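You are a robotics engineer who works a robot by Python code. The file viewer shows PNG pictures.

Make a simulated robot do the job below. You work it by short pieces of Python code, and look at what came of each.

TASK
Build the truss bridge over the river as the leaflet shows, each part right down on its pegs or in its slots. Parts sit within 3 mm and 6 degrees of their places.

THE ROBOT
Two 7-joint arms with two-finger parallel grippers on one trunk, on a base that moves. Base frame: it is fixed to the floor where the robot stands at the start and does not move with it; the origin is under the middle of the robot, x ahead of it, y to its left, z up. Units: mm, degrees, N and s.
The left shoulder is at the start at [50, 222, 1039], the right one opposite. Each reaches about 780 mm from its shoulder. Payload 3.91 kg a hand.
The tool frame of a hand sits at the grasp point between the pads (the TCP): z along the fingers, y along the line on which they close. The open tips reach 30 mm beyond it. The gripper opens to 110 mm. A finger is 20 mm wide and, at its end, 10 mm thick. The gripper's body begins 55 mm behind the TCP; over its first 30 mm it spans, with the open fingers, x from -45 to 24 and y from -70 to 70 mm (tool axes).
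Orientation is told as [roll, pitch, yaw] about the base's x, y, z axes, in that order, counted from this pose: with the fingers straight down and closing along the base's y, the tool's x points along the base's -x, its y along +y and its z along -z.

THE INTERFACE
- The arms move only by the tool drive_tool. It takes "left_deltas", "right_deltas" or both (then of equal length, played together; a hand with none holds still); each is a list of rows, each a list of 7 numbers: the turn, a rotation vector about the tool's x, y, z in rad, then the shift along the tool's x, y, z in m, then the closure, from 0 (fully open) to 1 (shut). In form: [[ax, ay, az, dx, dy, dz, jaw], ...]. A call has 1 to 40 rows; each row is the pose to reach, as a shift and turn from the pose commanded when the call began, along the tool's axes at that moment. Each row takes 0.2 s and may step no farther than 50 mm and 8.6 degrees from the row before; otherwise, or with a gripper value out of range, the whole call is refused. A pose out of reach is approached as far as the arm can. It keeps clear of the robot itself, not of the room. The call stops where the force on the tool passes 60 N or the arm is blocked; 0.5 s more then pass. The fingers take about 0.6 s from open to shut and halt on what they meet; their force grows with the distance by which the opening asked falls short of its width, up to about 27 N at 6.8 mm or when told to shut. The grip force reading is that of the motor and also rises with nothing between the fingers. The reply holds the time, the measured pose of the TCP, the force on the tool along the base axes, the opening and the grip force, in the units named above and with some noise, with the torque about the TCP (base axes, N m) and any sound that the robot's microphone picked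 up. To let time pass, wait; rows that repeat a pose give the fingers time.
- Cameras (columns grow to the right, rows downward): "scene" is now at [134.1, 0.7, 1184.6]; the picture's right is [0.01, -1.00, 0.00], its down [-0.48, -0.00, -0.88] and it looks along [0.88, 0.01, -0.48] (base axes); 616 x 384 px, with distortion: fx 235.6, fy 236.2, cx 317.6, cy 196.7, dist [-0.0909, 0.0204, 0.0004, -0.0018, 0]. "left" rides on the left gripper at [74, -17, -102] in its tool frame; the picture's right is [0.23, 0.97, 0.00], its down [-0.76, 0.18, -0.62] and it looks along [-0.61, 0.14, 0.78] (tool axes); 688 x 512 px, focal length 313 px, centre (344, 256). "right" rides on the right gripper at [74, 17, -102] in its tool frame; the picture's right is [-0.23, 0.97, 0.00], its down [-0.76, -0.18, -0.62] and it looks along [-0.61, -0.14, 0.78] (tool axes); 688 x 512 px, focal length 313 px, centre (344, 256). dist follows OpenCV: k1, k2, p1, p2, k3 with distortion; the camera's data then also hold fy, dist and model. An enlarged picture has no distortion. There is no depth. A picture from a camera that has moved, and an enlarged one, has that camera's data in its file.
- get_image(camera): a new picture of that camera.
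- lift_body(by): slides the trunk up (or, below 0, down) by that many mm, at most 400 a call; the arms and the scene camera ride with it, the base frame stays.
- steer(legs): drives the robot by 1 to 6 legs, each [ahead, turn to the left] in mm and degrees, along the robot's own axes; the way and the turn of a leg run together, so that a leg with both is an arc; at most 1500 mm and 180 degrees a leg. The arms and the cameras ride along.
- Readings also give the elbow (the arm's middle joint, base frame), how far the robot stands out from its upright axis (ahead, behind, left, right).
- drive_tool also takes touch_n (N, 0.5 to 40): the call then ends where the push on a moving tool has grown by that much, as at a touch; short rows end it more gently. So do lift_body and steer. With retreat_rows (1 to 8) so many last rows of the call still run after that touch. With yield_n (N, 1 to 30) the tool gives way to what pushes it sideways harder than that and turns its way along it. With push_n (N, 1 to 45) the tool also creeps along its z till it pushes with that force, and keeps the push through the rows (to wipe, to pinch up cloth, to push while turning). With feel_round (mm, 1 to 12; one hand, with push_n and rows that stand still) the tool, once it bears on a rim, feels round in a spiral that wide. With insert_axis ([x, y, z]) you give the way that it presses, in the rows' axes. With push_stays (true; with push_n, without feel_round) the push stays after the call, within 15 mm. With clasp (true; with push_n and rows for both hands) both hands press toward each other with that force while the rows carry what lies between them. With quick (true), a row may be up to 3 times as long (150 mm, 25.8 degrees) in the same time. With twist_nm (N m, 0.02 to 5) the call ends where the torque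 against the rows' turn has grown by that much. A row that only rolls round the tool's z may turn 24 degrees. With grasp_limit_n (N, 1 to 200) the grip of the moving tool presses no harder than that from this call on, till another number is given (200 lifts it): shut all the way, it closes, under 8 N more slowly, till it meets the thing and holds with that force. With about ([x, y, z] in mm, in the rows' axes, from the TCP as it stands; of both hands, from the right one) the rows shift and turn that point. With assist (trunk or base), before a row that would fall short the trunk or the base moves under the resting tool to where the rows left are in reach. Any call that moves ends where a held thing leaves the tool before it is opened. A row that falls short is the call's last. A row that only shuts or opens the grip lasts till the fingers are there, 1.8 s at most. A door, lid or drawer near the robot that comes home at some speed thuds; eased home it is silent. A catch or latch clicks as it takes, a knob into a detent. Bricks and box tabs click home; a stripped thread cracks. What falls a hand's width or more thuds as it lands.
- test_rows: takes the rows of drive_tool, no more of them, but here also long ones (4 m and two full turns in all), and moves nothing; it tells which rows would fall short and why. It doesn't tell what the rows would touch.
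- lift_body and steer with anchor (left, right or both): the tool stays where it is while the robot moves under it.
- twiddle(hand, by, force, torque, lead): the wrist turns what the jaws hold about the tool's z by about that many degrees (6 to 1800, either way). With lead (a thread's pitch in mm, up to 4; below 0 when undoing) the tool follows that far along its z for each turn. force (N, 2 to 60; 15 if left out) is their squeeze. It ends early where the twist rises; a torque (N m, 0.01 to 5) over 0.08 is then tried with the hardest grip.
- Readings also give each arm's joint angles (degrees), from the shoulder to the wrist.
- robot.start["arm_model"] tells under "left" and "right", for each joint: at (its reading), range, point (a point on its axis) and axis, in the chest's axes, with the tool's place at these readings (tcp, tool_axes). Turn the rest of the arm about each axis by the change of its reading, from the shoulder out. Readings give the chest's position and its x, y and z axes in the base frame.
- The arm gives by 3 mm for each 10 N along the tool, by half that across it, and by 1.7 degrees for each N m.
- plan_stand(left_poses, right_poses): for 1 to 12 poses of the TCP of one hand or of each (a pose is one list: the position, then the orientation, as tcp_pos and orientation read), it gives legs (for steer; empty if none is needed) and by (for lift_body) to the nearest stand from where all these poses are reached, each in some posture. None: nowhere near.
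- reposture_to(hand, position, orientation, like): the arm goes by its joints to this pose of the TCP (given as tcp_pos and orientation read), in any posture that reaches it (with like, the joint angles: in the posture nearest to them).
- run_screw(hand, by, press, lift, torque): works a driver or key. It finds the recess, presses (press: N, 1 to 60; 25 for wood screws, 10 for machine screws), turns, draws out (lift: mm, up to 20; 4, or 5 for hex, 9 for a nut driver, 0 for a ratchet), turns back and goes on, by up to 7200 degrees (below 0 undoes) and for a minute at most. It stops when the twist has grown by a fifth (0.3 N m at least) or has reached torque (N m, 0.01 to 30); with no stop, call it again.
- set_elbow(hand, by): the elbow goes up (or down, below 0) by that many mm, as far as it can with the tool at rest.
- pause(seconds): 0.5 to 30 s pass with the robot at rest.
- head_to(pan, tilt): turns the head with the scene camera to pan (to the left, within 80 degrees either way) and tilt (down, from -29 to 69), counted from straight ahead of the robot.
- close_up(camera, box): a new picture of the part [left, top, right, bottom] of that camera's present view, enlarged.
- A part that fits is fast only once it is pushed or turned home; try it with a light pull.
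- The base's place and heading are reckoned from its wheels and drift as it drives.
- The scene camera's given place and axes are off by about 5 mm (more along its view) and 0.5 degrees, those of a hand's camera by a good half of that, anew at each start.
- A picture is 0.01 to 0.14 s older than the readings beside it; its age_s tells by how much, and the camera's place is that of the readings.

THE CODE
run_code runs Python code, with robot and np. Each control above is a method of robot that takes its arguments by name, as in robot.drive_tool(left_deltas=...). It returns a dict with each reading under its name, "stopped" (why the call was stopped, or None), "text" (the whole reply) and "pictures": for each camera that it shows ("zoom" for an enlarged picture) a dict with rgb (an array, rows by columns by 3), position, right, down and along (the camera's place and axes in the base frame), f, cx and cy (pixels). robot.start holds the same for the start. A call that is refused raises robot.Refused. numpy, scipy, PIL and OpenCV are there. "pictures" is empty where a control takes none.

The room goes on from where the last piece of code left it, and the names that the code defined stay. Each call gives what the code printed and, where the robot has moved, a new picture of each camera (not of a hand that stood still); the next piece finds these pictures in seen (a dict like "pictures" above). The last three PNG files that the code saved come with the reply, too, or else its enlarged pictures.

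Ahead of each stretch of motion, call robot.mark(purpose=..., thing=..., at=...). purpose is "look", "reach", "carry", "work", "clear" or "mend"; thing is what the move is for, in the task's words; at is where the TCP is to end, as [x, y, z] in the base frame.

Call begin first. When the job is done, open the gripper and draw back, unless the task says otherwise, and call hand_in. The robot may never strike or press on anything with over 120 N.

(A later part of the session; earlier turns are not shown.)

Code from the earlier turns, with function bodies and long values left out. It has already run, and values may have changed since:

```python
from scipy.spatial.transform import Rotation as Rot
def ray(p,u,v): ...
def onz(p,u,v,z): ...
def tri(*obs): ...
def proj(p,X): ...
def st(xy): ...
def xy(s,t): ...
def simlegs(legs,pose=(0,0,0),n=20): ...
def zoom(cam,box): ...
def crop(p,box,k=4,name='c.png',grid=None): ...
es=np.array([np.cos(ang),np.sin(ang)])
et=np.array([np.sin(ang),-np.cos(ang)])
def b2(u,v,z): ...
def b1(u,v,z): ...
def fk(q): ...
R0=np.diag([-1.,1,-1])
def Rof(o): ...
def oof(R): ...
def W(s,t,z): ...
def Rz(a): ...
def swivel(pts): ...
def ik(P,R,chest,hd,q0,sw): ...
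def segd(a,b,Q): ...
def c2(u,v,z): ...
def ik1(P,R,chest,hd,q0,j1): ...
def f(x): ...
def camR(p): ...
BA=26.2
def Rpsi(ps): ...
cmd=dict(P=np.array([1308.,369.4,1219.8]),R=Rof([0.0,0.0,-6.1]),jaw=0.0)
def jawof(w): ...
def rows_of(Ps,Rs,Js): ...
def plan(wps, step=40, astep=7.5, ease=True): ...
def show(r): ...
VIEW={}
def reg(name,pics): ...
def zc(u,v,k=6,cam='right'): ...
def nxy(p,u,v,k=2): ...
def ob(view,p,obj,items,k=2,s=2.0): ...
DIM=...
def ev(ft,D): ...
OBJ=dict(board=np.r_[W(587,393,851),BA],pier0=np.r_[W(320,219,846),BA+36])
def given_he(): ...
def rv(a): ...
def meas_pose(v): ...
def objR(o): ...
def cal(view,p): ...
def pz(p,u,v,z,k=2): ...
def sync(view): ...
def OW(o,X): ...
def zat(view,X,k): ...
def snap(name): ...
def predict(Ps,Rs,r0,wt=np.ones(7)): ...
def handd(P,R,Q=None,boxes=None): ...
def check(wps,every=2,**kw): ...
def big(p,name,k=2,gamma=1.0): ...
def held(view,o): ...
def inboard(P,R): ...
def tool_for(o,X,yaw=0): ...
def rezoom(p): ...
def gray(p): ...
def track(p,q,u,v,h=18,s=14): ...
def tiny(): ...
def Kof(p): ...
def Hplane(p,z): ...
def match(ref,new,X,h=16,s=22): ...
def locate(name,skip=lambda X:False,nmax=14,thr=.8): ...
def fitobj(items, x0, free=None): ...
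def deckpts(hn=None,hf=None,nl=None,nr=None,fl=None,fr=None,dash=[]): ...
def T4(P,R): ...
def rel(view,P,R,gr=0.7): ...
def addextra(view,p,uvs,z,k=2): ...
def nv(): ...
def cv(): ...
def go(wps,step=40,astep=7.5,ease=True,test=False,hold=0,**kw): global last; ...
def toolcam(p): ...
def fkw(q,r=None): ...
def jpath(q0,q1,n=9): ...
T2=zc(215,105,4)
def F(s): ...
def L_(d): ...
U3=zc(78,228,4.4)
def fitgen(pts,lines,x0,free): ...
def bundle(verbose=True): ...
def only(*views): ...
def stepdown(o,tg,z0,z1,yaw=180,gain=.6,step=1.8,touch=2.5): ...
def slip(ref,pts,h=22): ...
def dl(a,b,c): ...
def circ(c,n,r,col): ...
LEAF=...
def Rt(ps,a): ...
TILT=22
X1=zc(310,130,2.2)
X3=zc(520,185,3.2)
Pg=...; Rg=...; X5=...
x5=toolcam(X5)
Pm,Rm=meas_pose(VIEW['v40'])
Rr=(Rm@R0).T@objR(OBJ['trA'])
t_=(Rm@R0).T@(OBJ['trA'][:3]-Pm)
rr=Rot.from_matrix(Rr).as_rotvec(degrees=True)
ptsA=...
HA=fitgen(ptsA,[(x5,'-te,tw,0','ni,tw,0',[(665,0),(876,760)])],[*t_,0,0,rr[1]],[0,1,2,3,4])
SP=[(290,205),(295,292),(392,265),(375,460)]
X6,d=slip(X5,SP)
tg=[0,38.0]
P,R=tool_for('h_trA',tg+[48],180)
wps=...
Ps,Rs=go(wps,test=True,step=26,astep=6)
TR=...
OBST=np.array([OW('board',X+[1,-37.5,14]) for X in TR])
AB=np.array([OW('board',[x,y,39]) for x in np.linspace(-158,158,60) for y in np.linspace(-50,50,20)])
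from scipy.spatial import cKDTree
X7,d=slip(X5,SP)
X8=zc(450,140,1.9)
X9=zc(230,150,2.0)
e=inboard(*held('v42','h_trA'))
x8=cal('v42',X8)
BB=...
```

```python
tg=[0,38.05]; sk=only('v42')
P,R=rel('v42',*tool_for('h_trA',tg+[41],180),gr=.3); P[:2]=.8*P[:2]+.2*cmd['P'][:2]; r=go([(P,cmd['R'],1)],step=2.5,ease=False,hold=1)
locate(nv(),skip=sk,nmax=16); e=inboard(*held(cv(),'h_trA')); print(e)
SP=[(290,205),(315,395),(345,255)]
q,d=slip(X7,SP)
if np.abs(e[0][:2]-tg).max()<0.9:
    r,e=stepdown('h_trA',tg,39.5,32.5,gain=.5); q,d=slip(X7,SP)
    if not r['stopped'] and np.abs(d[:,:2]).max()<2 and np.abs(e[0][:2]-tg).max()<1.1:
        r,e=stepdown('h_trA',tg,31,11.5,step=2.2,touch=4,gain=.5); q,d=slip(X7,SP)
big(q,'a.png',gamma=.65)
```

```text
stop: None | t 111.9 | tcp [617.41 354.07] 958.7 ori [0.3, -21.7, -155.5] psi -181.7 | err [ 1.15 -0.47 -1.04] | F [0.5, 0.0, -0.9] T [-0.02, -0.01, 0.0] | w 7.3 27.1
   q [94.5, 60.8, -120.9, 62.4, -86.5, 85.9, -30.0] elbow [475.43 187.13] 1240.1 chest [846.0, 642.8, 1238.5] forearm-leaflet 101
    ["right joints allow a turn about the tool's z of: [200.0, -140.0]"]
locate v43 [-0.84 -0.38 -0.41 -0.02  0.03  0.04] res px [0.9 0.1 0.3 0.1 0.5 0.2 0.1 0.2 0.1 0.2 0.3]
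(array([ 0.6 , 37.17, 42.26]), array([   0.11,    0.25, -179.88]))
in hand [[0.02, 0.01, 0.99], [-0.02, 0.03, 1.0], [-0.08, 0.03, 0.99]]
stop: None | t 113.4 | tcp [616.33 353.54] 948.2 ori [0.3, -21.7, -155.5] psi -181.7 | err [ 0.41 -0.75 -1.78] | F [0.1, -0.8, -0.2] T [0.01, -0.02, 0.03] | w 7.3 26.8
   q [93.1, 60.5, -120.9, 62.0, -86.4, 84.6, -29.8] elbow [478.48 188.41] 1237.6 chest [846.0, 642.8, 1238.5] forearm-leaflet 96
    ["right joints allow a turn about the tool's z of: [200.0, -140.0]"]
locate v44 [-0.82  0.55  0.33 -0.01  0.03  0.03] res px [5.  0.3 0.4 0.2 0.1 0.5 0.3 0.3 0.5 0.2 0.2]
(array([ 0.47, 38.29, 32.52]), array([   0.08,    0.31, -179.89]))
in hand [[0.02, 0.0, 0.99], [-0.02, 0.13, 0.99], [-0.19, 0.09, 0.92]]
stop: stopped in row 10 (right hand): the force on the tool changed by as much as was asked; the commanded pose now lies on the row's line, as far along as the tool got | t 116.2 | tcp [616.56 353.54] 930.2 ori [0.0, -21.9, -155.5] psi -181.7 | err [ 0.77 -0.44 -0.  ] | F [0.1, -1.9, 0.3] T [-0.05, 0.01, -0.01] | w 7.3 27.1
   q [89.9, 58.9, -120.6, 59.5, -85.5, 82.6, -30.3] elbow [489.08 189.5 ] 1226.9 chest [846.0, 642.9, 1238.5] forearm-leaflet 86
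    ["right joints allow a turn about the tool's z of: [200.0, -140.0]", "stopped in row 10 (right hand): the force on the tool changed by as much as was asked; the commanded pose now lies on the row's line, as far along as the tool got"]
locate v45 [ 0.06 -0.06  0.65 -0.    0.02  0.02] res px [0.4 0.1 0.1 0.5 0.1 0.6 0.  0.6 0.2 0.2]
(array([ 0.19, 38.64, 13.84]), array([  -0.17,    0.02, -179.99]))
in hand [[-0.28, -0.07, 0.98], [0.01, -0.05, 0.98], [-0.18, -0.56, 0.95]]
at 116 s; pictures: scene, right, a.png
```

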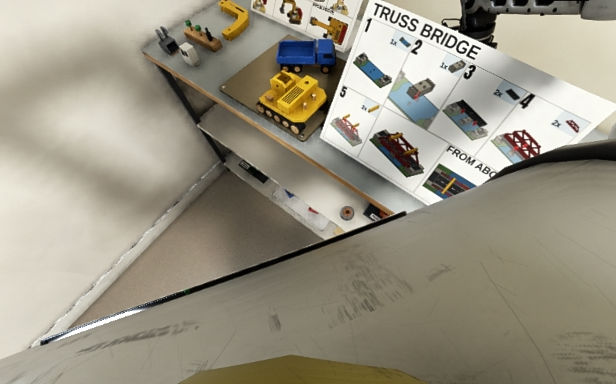

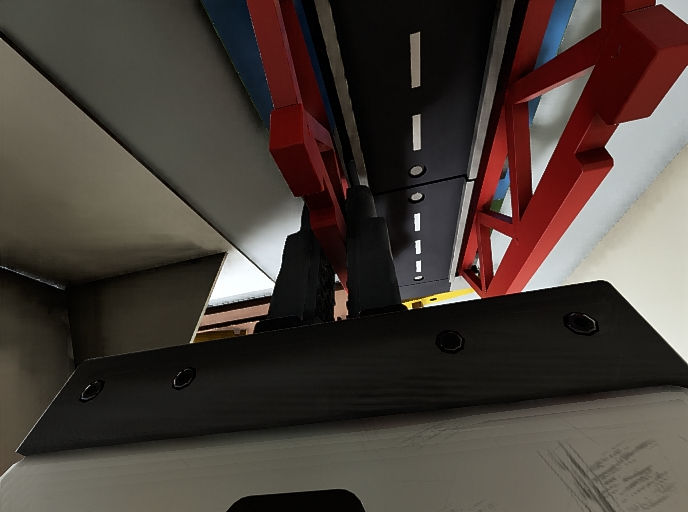

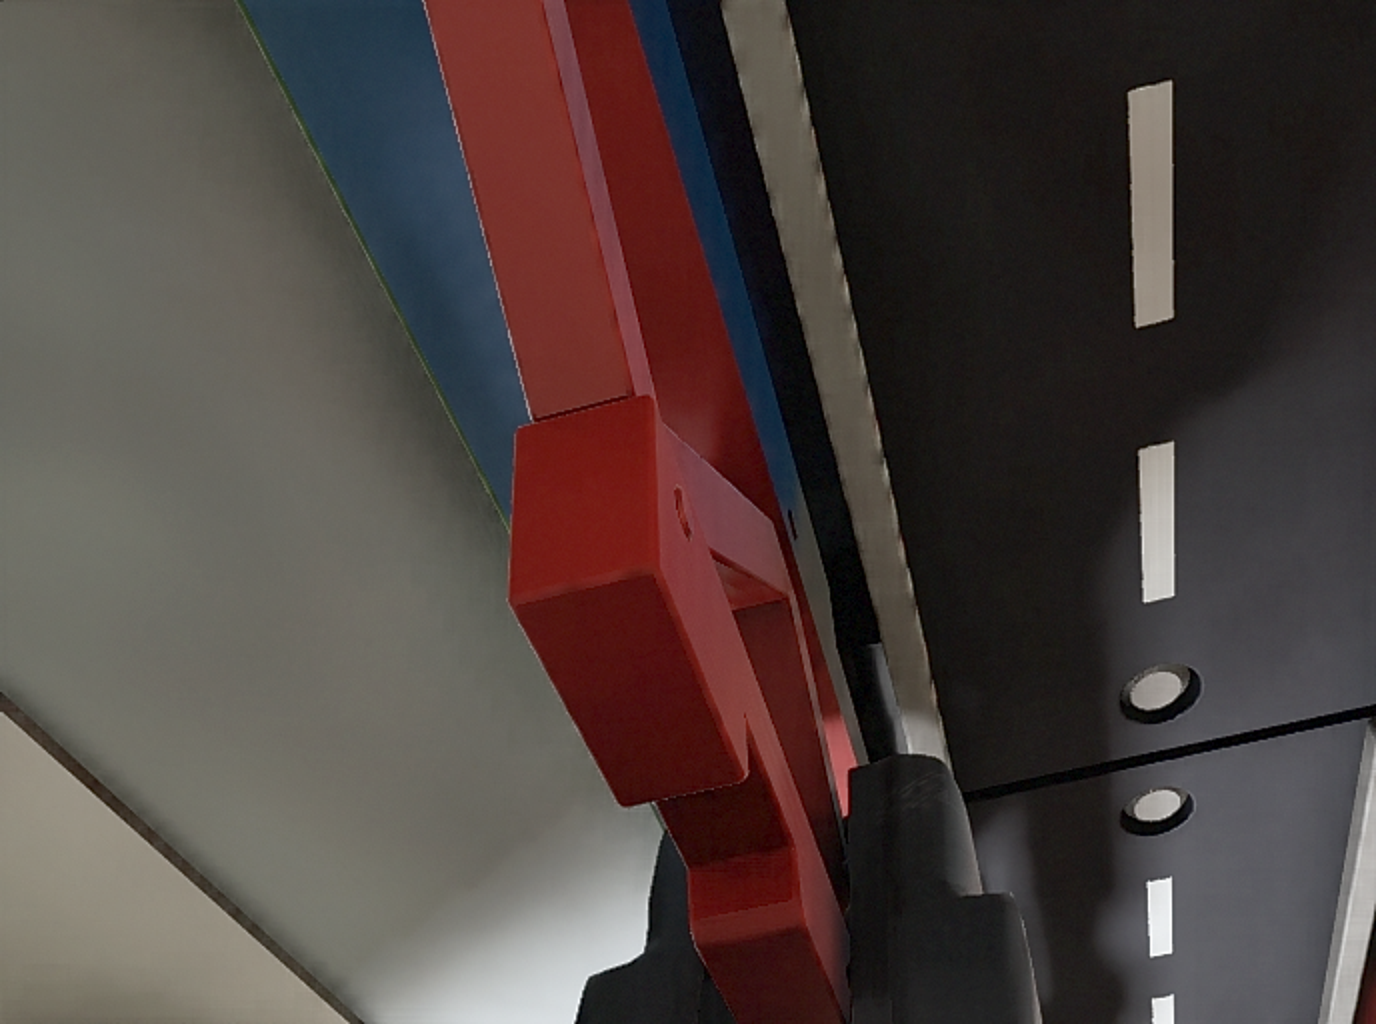

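```python
Pp=cmd['P'].copy(); Rp=cmd['R'].copy()
robot.mark(purpose='clear',thing='the second truss',at=list(Pp+[0,0,55]))
r=go([(Pp,Rp,jawof(30))],ease=False)
OBJ['beam1']=np.r_[W(208,97,845),BA+99]
ob('v38',X3,'beam1',L_({'-bl,-bw,0':(1011,134),'-bl,bw,0':(1129,93),'-bl,bw,bz':(1219,212),'-bl,-bw,bz':(1090,252),'bl,-bw,bz':(931,746),'bl,bw,bz':(1022,722),'bl,-bw,0':(877,645)}),s=2.5)
ob('v38',X3,'beam2',L_({'-bl,-bw,0':(269,353),'-bl,bw,0':(350,360),'-bl,bw,bz':(397,478),'-bl,-bw,bz':(307,472)}),s=2.5)
ob('v30',U3,'beam1',L_({'bl,-bw,bz':(113,746),'bl,bw,bz':(244,841),'-bl,-bw,bz':(975,346),'-bl,bw,bz':(1094,464),'-bl,-bw,0':(1107,228),'-bl,bw,0':(1217,341)}),s=2.5)
bundle(False)
for b in ('beam1','beam2'): print(b,st(OBJ[b]),OBJ[b][2],OBJ[b][3]-BA)
print({k:round(float(DIM[k]),1) for k in ('bl','bw','bz','bo','bi','bn')})
X,e=tri((cal('v38',X1),1096/2,435/2),(cal('v29',T2),488/2,1016/2)); print('rail corner',st(X),X[2],e)
G=OW('beam2',[0,0,0]);G[2]=878; psi=OBJ['beam2'][3]-BA-360
wps=[(Pp+[0,0,58],Rp,jawof(30)),(W(500,345,1012),Rt(-215,12),jawof(30)),(W(350,300,1010),Rt(-255,3),jawof(30)),(W(305,190,975),Rpsi(-283),jawof(28)),(G+[0,0,36],Rpsi(psi),jawof(26))]
back=[(G,Rpsi(psi),1),(G+[0,0,30],Rpsi(psi),1),(W(305,190,975),Rpsi(-288),1),(W(370,330,1005),Rpsi(-278),1),(W(560,390,1005),Rpsi(-272),1),(OW('board',[60,0,110]),Rpsi(-271.6),1)]
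check(wps,every=2,step=34); check(wps+back,every=50,step=34); go(wps,test=True,step=34);
```

```text
stop: None | t 116.8 | tcp [616.6  353.45] 930.1 ori [0.0, -21.9, -155.5] psi -181.7 | err [ 0.77 -0.34 -0.1 ] | F [-0.5, 0.6, -0.2] T [-0.02, 0.03, -0.03] | w 29.8 0.0
   q [89.9, 58.9, -120.6, 59.5, -85.5, 82.5, -30.3] elbow [489.08 189.5 ] 1226.9 chest [846.0, 642.9, 1238.5] forearm-leaflet 86
    ["right joints allow a turn about the tool's z of: [200.0, -140.0]"]
rms 0.47 HE [-2.6   0.74  5.04 -0.11  0.01 -0.02] sd [0.23 0.19 0.41 0.04 0.04 0.06] th [ 71.58  17.78 -97.3 ]
  bad ('v1', 'board', ('-xo', 'wa', 'H2-.3')) [-2.03  1.12]
beam1 [211.77  97.56] 844.5608765102584 100.4889519861985
beam2 [322.78  88.48] 844.524939867182 66.85992507673879
{'bl': 50.8, 'bw': 5.9, 'bz': 19.6, 'bo': 42.7, 'bi': 33.4, 'bn': 6.0}
rail corner [346.69 197.08] 852.3723137212613 [0.0, 0.0]
[616. 353.] 951.0 [  93.   61. -121.   62.  -87.   85.  -30.] elbow [478. 188.] 1237.0 upper/fore/hand [121.  97.  97.]
[612. 353.] 995.0 [ 100.   64. -120.   65.  -87.   91.  -26.] elbow [460. 188.] 1253.0 upper/fore/hand [137. 120.  84.]
[565. 350.] 1007.0 [ 104.   75. -119.   71.  -87.   92.  -17.] elbow [405. 179.] 1252.0 upper/fore/hand [138. 124.  80.]
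[504. 345.] 1012.0 [ 108.   88. -117.   77.  -89.   94.   -9.] elbow [344. 158.] 1239.0 upper/fore/hand [148. 114.  76.]
[448. 337.] 1012.0 [ 110.   99. -114.   82.  -93.   95.   -1.] elbow [297. 128.] 1221.0 upper/fore/hand [173. 110.  70.]
[391. 321.] 1011.0 [ 111.  111. -109.   86.  -97.   96.    6.] elbow [256.  88.] 1201.0 upper/fore/hand [208. 119.  60.]
[348. 298.] 1010.0 [ 111.  121. -105.   91. -100.   96.   15.] elbow [228.  47.] 1185.0 upper/fore/hand [241. 133.  47.]
[318. 247.] 996.0 [ 110.  134. -103.  102. -103.   96.   28.] elbow [203. -12.] 1168.0 upper/fore/hand [277. 132.  29.]
[305. 185.] 973.0 [  98.  145. -105.  115. -101.   83.   43.] elbow [182. -74.] 1200.0 upper/fore/hand [313. 121.  32.]
[310. 130.] 943.0 [  73.  145. -113.  124.  -97.   55.   55.] elbow [186. -72.] 1298.0 upper/fore/hand [326. 126.  32.]
[323.  88.] 914.0 [  73.  145. -122.  130. -108.   49.   68.] elbow [185. -75.] 1298.0 upper/fore/hand [327. 130.  28.]
min [121.  97.  28.]
[616. 353.] 951.0 [  93.   61. -121.   62.  -87.   85.  -30.] elbow [478. 188.] 1237.0 upper/fore/hand [122.  97.  96.]
[650. 393.] 960.0 [ 72.  64. -78.  54. -93.  81.  49.] elbow [456. 185.] 1195.0 upper/fore/hand [ 80.  75. 157.]
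min [80. 75. 22.]
21 every row is in reach
at 117 s; pictures: scene, right
```

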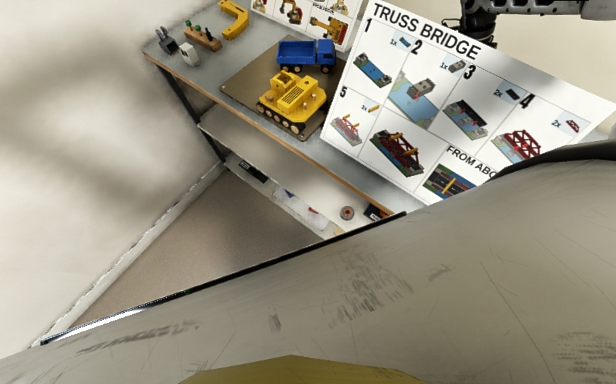

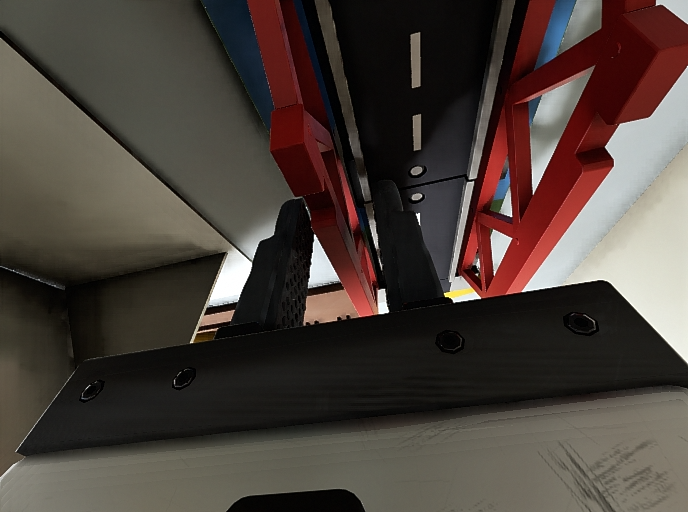

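```python
G=OW('beam2',[-5,0,0]);G[2]=877.5
wps=[(Pp+[0,0,58],Rp,jawof(30)),(W(490,350,1010),Rt(-215,12),jawof(30)),(W(330,300,995),Rt(-255,3),jawof(28)),(W(290,190,955),Rpsi(-283),jawof(24)),(G+[0,0,33],Rpsi(psi),jawof(20))]
check(wps,every=50,step=34); go(wps,test=True,step=34)
robot.mark(purpose='reach',thing='the first cross beam',at=list(G))
r=go(wps,step=34,hold=1); snap(nv()); print(cv())
Y1=zc(335,185,2.1); VIEW[cv()]['pics'].append(Y1); big(Y1,'a.png',gamma=.8)
```

```text
[616. 353.] 952.0 [  93.   61. -121.   62.  -87.   85.  -30.] elbow [478. 188.] 1238.0 upper/fore/hand [122.  97.  96.]
[321.  93.] 910.0 [  75.  145. -123.  129. -108.   50.   67.] elbow [184. -76.] 1290.0 upper/fore/hand [326. 128.  27.]
min [122.  97.  27.]
20 every row is in reach
stop: None | t 121.1 | tcp [321.16  93.39] 909.3 ori [0.0, 0.1, 93.0] psi 66.8 | err [ 0.45 -0.12 -1.2 ] | F [-0.6, -0.7, -0.3] T [-0.02, -0.03, 0.02] | w 20.5 0.2
   q [75.5, 145.3, -123.0, 128.6, -108.3, 50.6, 67.3] elbow [184.75 -76.27] 1287.8 chest [846.0, 642.8, 1239.0] forearm-leaflet 127
    ["right joints allow a turn about the tool's z of: [100.0, -320.0]"]
v46
at 121 s; pictures: scene, right, a.png
```

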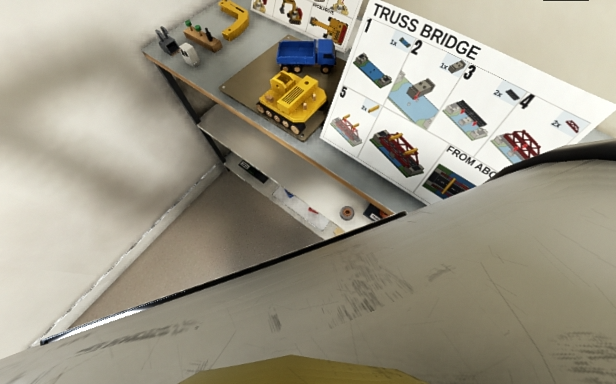

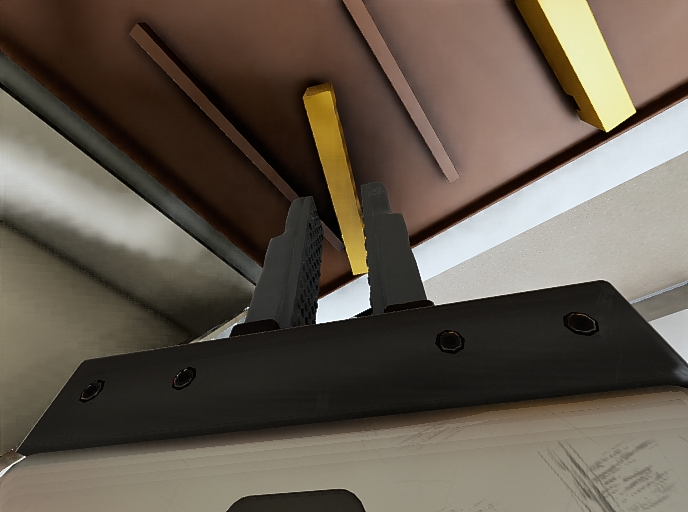

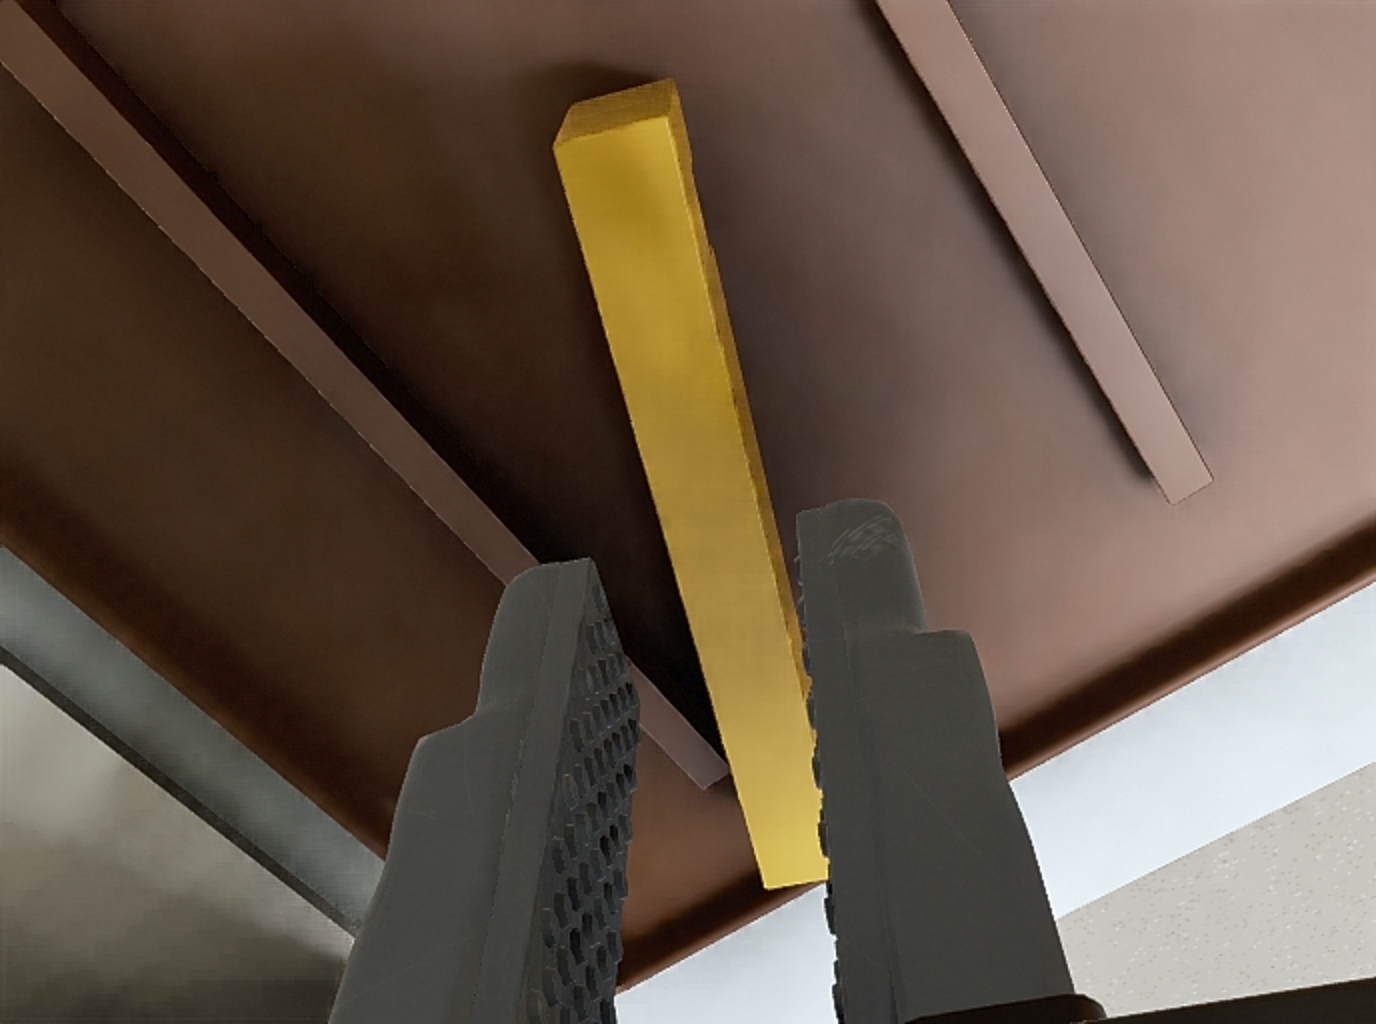

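```python
ob('v46',Y1,'beam2',L_({'-bl,-bw,0':(572,103),'-bl,bw,0':(675,77),'-bl,bw,bz':(667,117),'-bl,-bw,bz':(552,148),'bl,-bw,bz':(764,890)}),s=2.5)
bundle(False); print(st(OBJ['beam2']),OBJ['beam2'][2],OBJ['beam2'][3]-BA)
y1=cal('v46',Y1)
for uv in [(728,772),(540,564),(300,300)]: print('rail',objR(OBJ['beam2']).T@(onz(y1,uv[0]/2,uv[1]/2,852.4)-OBJ['beam2'][:3]))
G=OW('beam2',[-5,0.6,33]); psi=OBJ['beam2'][3]-BA-360
P,R=rel('v46',G,Rpsi(psi),gr=.5)
r=go([(P,R,jawof(20))],step=8,touch_n=3); snap(nv())
Pm,Rm=meas_pose(VIEW[cv()]); d=objR(OBJ['beam2']).T@(Pm-G); print('off',d)
if not r['stopped']:
    Pg=cmd['P']-objR(OBJ['beam2'])@[0,d[1]*.4,0]; Rg=cmd['R'].copy()
    r=go([(Pg,Rg,1)],ease=False); snap(nv()); Y2=rezoom(Y1); vg=cv()
    robot.mark(purpose='carry',thing='the first cross beam',at=list(OW('board',[60,-5,110])))
    r=go([(Pg+objR(OBJ['beam2'])@[-3,3,22],Rg,1)],step=9); snap(nv())
    Y3=rezoom(Y1); big(Y2,'a.png',gamma=.8); big(Y3,'b.png',gamma=.8); print(vg,cv())
```

```text
rms 0.47 HE [-2.59  0.73  5.09 -0.11  0.01 -0.03] sd [0.23 0.18 0.4  0.04 0.04 0.06] th [ 71.57  17.75 -97.28]
  bad ('v1', 'board', ('-xo', 'wa', 'H2-.3')) [-2.03  1.11]
[322.89  88.91] 844.8037449037084 66.80160167564739
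rail [37.37 -8.39  7.6 ]
rail [ -1.33 -24.7    7.6 ]
rail [-39.77 -41.05   7.6 ]
stop: None | t 122.9 | tcp [318.53  94.66] 878.3 ori [0.1, 0.0, 93.1] psi 66.9 | err [-0.37 -1.44 -0.08] | F [0.3, 1.1, -0.2] T [0.0, 0.02, -0.03] | w 20.5 0.0
   q [68.9, 135.1, -128.5, 124.3, -111.7, 38.1, 75.1] elbow [196.89 -24.6 ] 1297.6 chest [846.3, 642.9, 1240.0] forearm-leaflet 120
    ["right joints allow a turn about the tool's z of: [100.0, -320.0]"]
off [-1.7   0.31  0.5 ]
stop: None | t 123.5 | tcp [318.53  94.66] 878.4 ori [0.1, 0.0, 93.1] psi 66.9 | err [-0.49 -1.45  0.02] | F [-0.2, -0.9, -0.7] T [-0.02, 0.01, -0.01] | w 11.1 27.1
   q [67.4, 134.4, -128.1, 124.3, -111.6, 37.0, 75.9] elbow [197.58 -21.25] 1302.5 chest [846.3, 642.9, 1239.7] forearm-leaflet 120
    ["right joints allow a turn about the tool's z of: [100.0, -320.0]"]
stop: None | t 124.6 | tcp [315.68  95.93] 900.6 ori [0.1, 0.1, 93.1] psi 66.9 | err [ 0.35 -0.69  0.22] | F [0.6, 0.1, -0.8] T [-0.02, -0.05, -0.01] | w 11.1 27.1
   q [55.2, 134.0, -120.9, 126.5, -106.0, 31.0, 75.1] elbow [215.97  -6.74] 1340.6 chest [846.9, 643.4, 1236.9] forearm-leaflet 127
    ["right joints allow a turn about the tool's z of: [100.0, -320.0]"]
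v48 v49
at 125 s; pictures: scene, right, a.png, b.png
```

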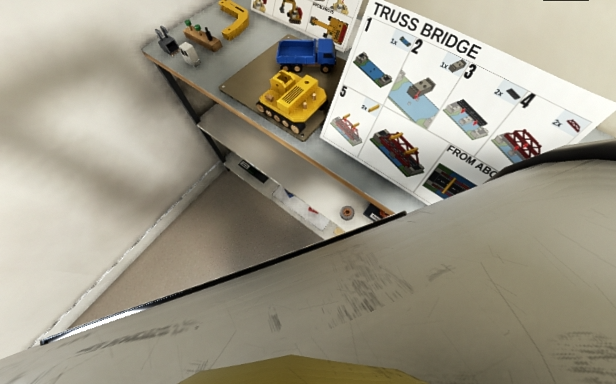

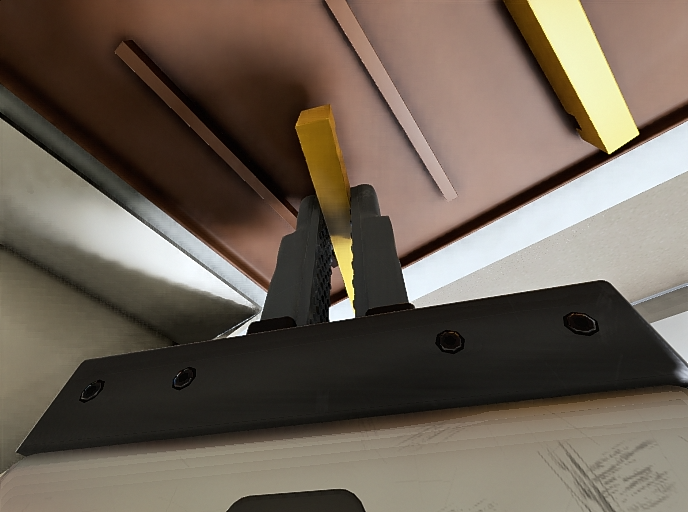

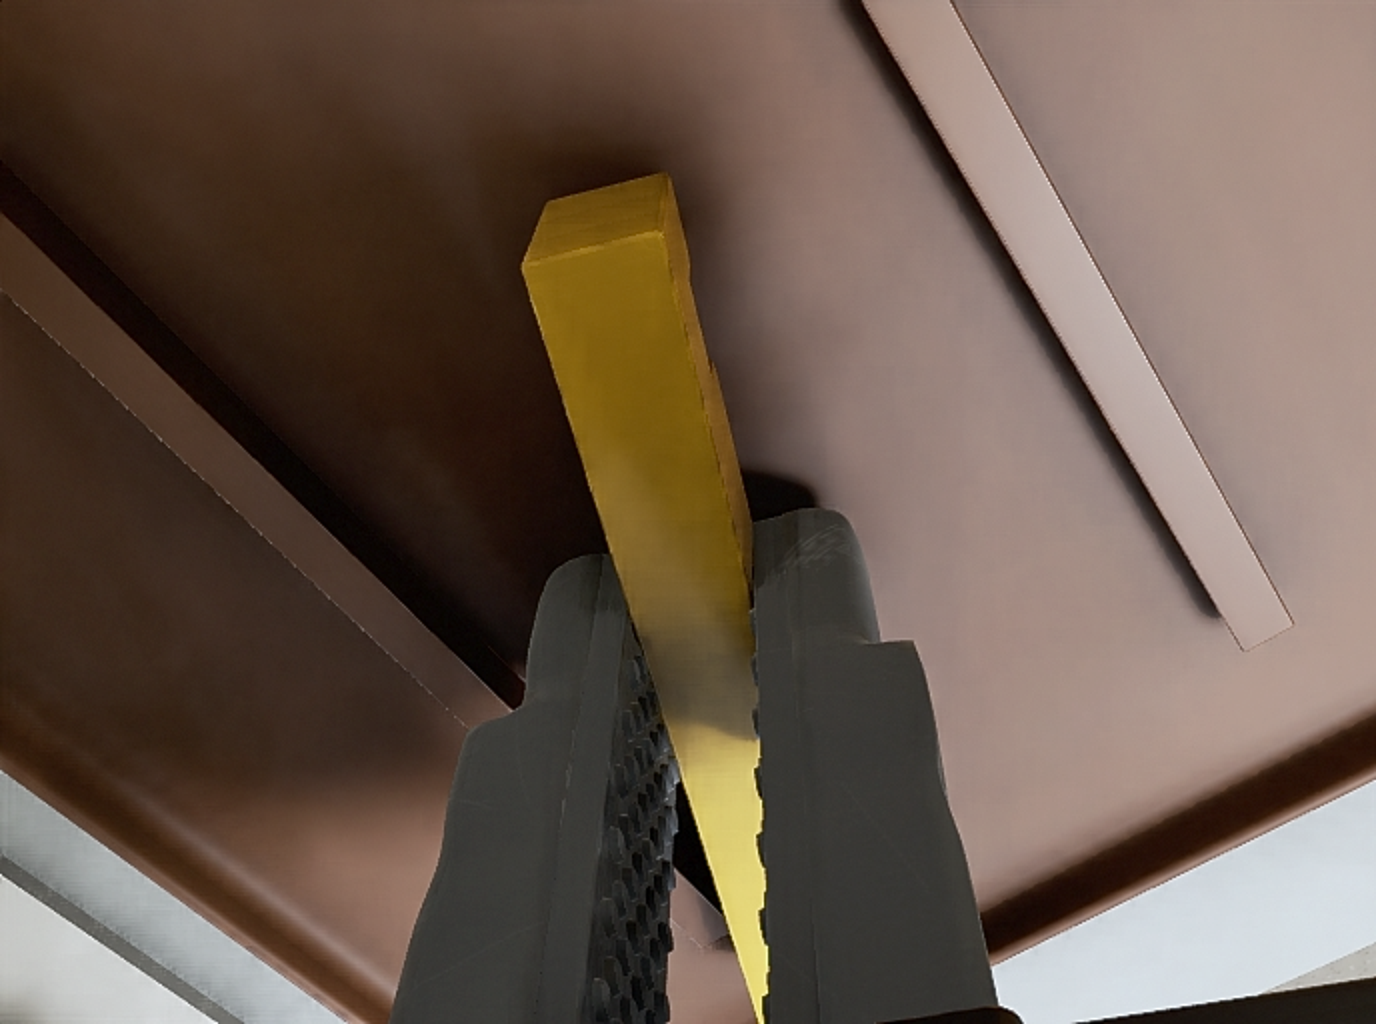

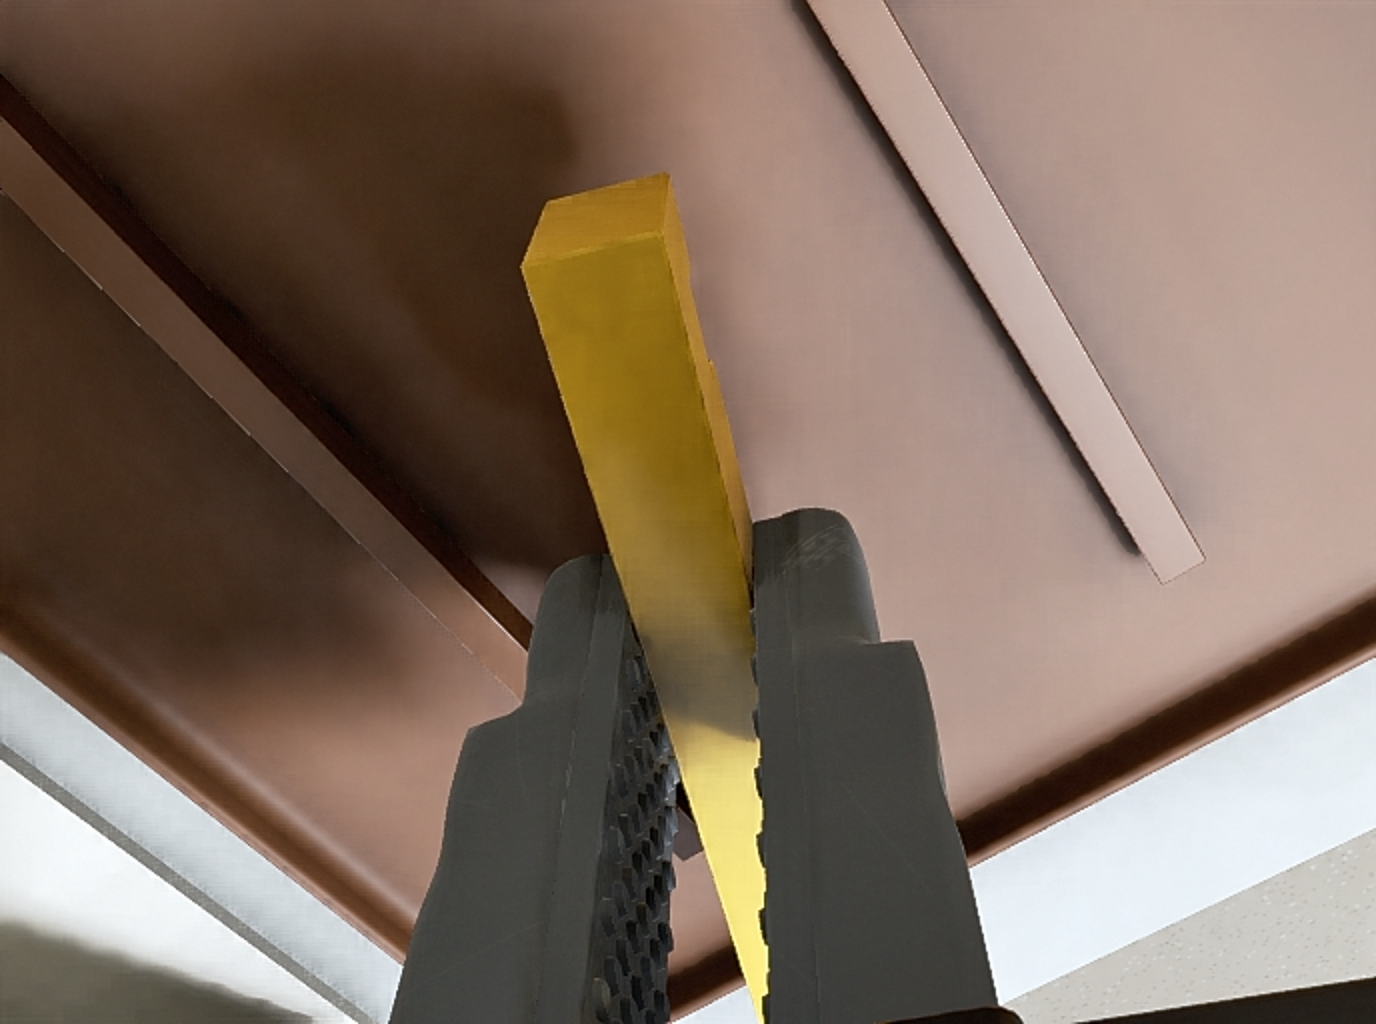

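```python
y3=toolcam(Y3); Pm,Rm=meas_pose(VIEW['v48']); Rr=(Rm@R0).T@objR(OBJ['beam2']); t_=(Rm@R0).T@(OBJ['beam2'][:3]-Pm); rr=Rot.from_matrix(Rr).as_rotvec(degrees=True); print(t_,rr)
H2_=fitgen([(y3,k,v) for k,v in {'-bl,-bw,0':(546,202),'-bl,bw,0':(668,172),'-bl,bw,bz':(663,233),'-bl,-bw,bz':(521,267)}.items()],[(y3,'-bl,-bw,bz','bl,-bw,bz',[(607,545),(756,1010)])],[*t_,0,0,rr[1]],[0,1,3,4]); print(H2_); OBJ['h_b2']=H2_
tg=[60.5,0.5]
P,R=tool_for('h_b2',tg+[105],90); print(st(P),P[2],oof(R))
wps=[(W(290,190,950),Rpsi(-288),1),(W(345,325,1010),Rpsi(-278),1),(W(480,392,1015),R,1),(W(620,398,1005),R,1),(P,R,1)]
check(wps+[(P-[0,0,30],R,1)],every=2,step=30)
```

```text
[  6.67  -0.98 -33.6 ] [-0.11  0.07 -0.07]
fit res [ 0.   1.3  0.4  0.5 -1.7 -0.9  0.4 -0.5  1.8 -0.9]
[  6.55   0.13 -33.6   -0.16  -0.19   0.07]
[651.   399.48] 988.5308015514834 [  0.19  -0.07 114.7 ]
[309. 108.] 907.0 [  54.  135. -118.  124.  -99.   31.   68.] elbow [218.  -8.] 1346.0 upper/fore/hand [315. 128.  32.]
[293. 159.] 935.0 [  54.  135. -110.  116.  -82.   39.   50.] elbow [218. -10.] 1346.0 upper/fore/hand [316. 129.  43.]
[292. 211.] 961.0 [  56.  132. -102.  107.  -75.   49.   41.] elbow [220.   3.] 1337.0 upper/fore/hand [309. 130.  46.]
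[309. 267.] 989.0 [ 56. 126. -93.  97. -72.  58.  36.] elbow [229.  32.] 1326.0 upper/fore/hand [294. 143.  53.]
[337. 315.] 1008.0 [ 55. 118. -84.  88. -72.  66.  33.] elbow [246.  65.] 1310.0 upper/fore/hand [270. 158.  85.]
[376. 351.] 1012.0 [ 54. 110. -77.  80. -74.  71.  33.] elbow [269.  98.] 1289.0 upper/fore/hand [239. 155. 114.]
[433. 381.] 1014.0 [ 54.  99. -69.  73. -81.  78.  35.] elbow [301. 130.] 1260.0 upper/fore/hand [194. 139. 138.]
[492. 393.] 1015.0 [ 57.  90. -63.  69. -88.  84.  39.] elbow [335. 153.] 1234.0 upper/fore/hand [149. 118. 150.]
[552. 396.] 1012.0 [ 61.  80. -61.  66. -94.  88.  44.] elbow [374. 169.] 1213.0 upper/fore/hand [109.  96. 153.]
[611. 398.] 1006.0 [  65.   70.  -61.   60. -100.   91.   47.] elbow [422. 181.] 1197.0 upper/fore/hand [ 82.  81. 155.]
[651. 399.] 976.0 [  65.   62.  -62.   52. -102.   88.   47.] elbow [462. 183.] 1181.0 upper/fore/hand [ 67.  64. 160.]
[651. 399.] 959.0 [  64.   61.  -62.   51. -102.   86.   46.] elbow [465. 182.] 1175.0 upper/fore/hand [ 61.  57. 164.]
min [61. 57. 32.]
at 125 s; pictures: none, as the robot has not moved
```

```python
wps=[(W(290,190,950),Rpsi(-288),1),(W(345,325,1008),Rpsi(-278),1),(W(470,390,1015),R,1),(W(565,398,1010),R,1)]
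go(wps,test=True,step=30); r=go(wps,step=30)
```

```text
18 every row is in reach
stop: None | t 128.7 | tcp [564.12 399.17] 1011.7 ori [0.3, -0.2, 114.5] psi 88.3 | err [-0.27 -1.44  1.7 ] | F [-0.3, 0.5, -0.3] T [-0.01, 0.01, -0.01] | w 11.1 27.1
   q [59.2, 77.1, -56.9, 63.6, -97.3, 90.1, 43.9] elbow [390.59 172.46] 1204.9 chest [845.2, 643.6, 1238.4] forearm-leaflet 89
    ["right joints allow a turn about the tool's z of: [120.0, -210.0]"]
at 129 s; pictures: scene, right
```

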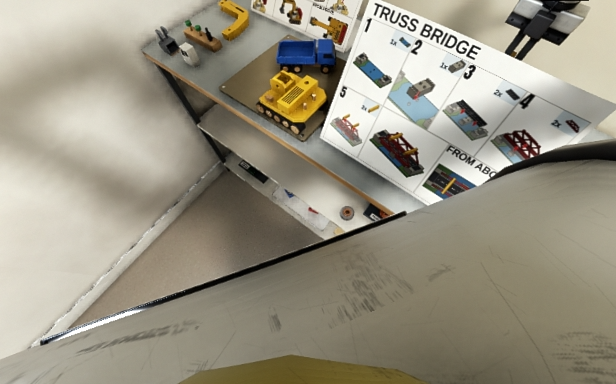

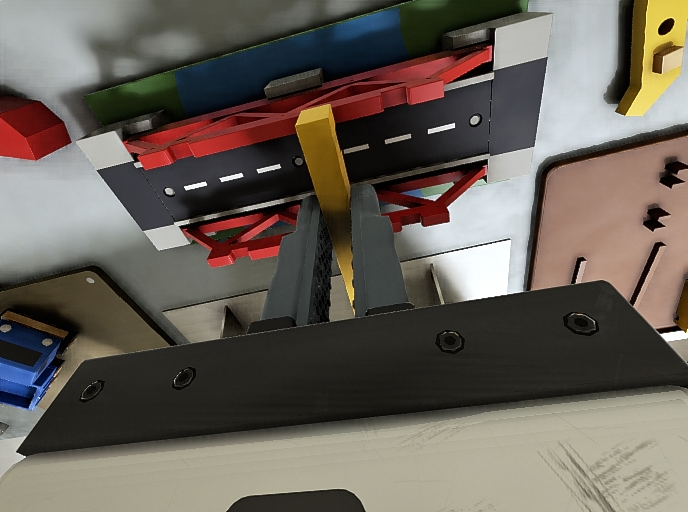

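```python
last=robot.set_elbow(hand='right',by=55); show(last)
snap(nv()); print(cv())
sk=lambda X: not (abs(X[0])>110 or abs(X[1])>60 or (abs(X[1])<3 and X[2]>30))
locate(cv(),skip=sk,nmax=22)
Z1=zc(175,145,3.3);Z2=zc(225,240,4.5);Z3=zc(450,140,2.6); VIEW[cv()]['pics']+=[Z1,Z2,Z3]; big(Z1,'a.png',gamma=.7);big(Z2,'b.png',gamma=.7);big(Z3,'c.png',gamma=.7)
```

```text
stop: None | t 130.6 | tcp [564.25 399.13] 1012.1 ori [0.1, -0.1, 114.6] psi 88.4 | err [-0.17 -1.34  2.1 ] | F [0.7, 0.6, -0.8] T [0.0, 0.02, 0.01] | w 11.1 26.8
   q [110.9, 76.8, -126.3, 63.6, -78.5, 78.2, 43.4] elbow [389.45 176.81] 1258.4 chest [845.9, 642.8, 1239.0] forearm-leaflet 133
v50
locate v50 [ 0.21  0.27  0.26  0.04 -0.06 -0.01] res px [ 4.9  0.4  0.4  0.4  0.7 22.7  0.6  0.3  0.5  0.3]
at 131 s; pictures: scene, a.png, b.png, c.png
```

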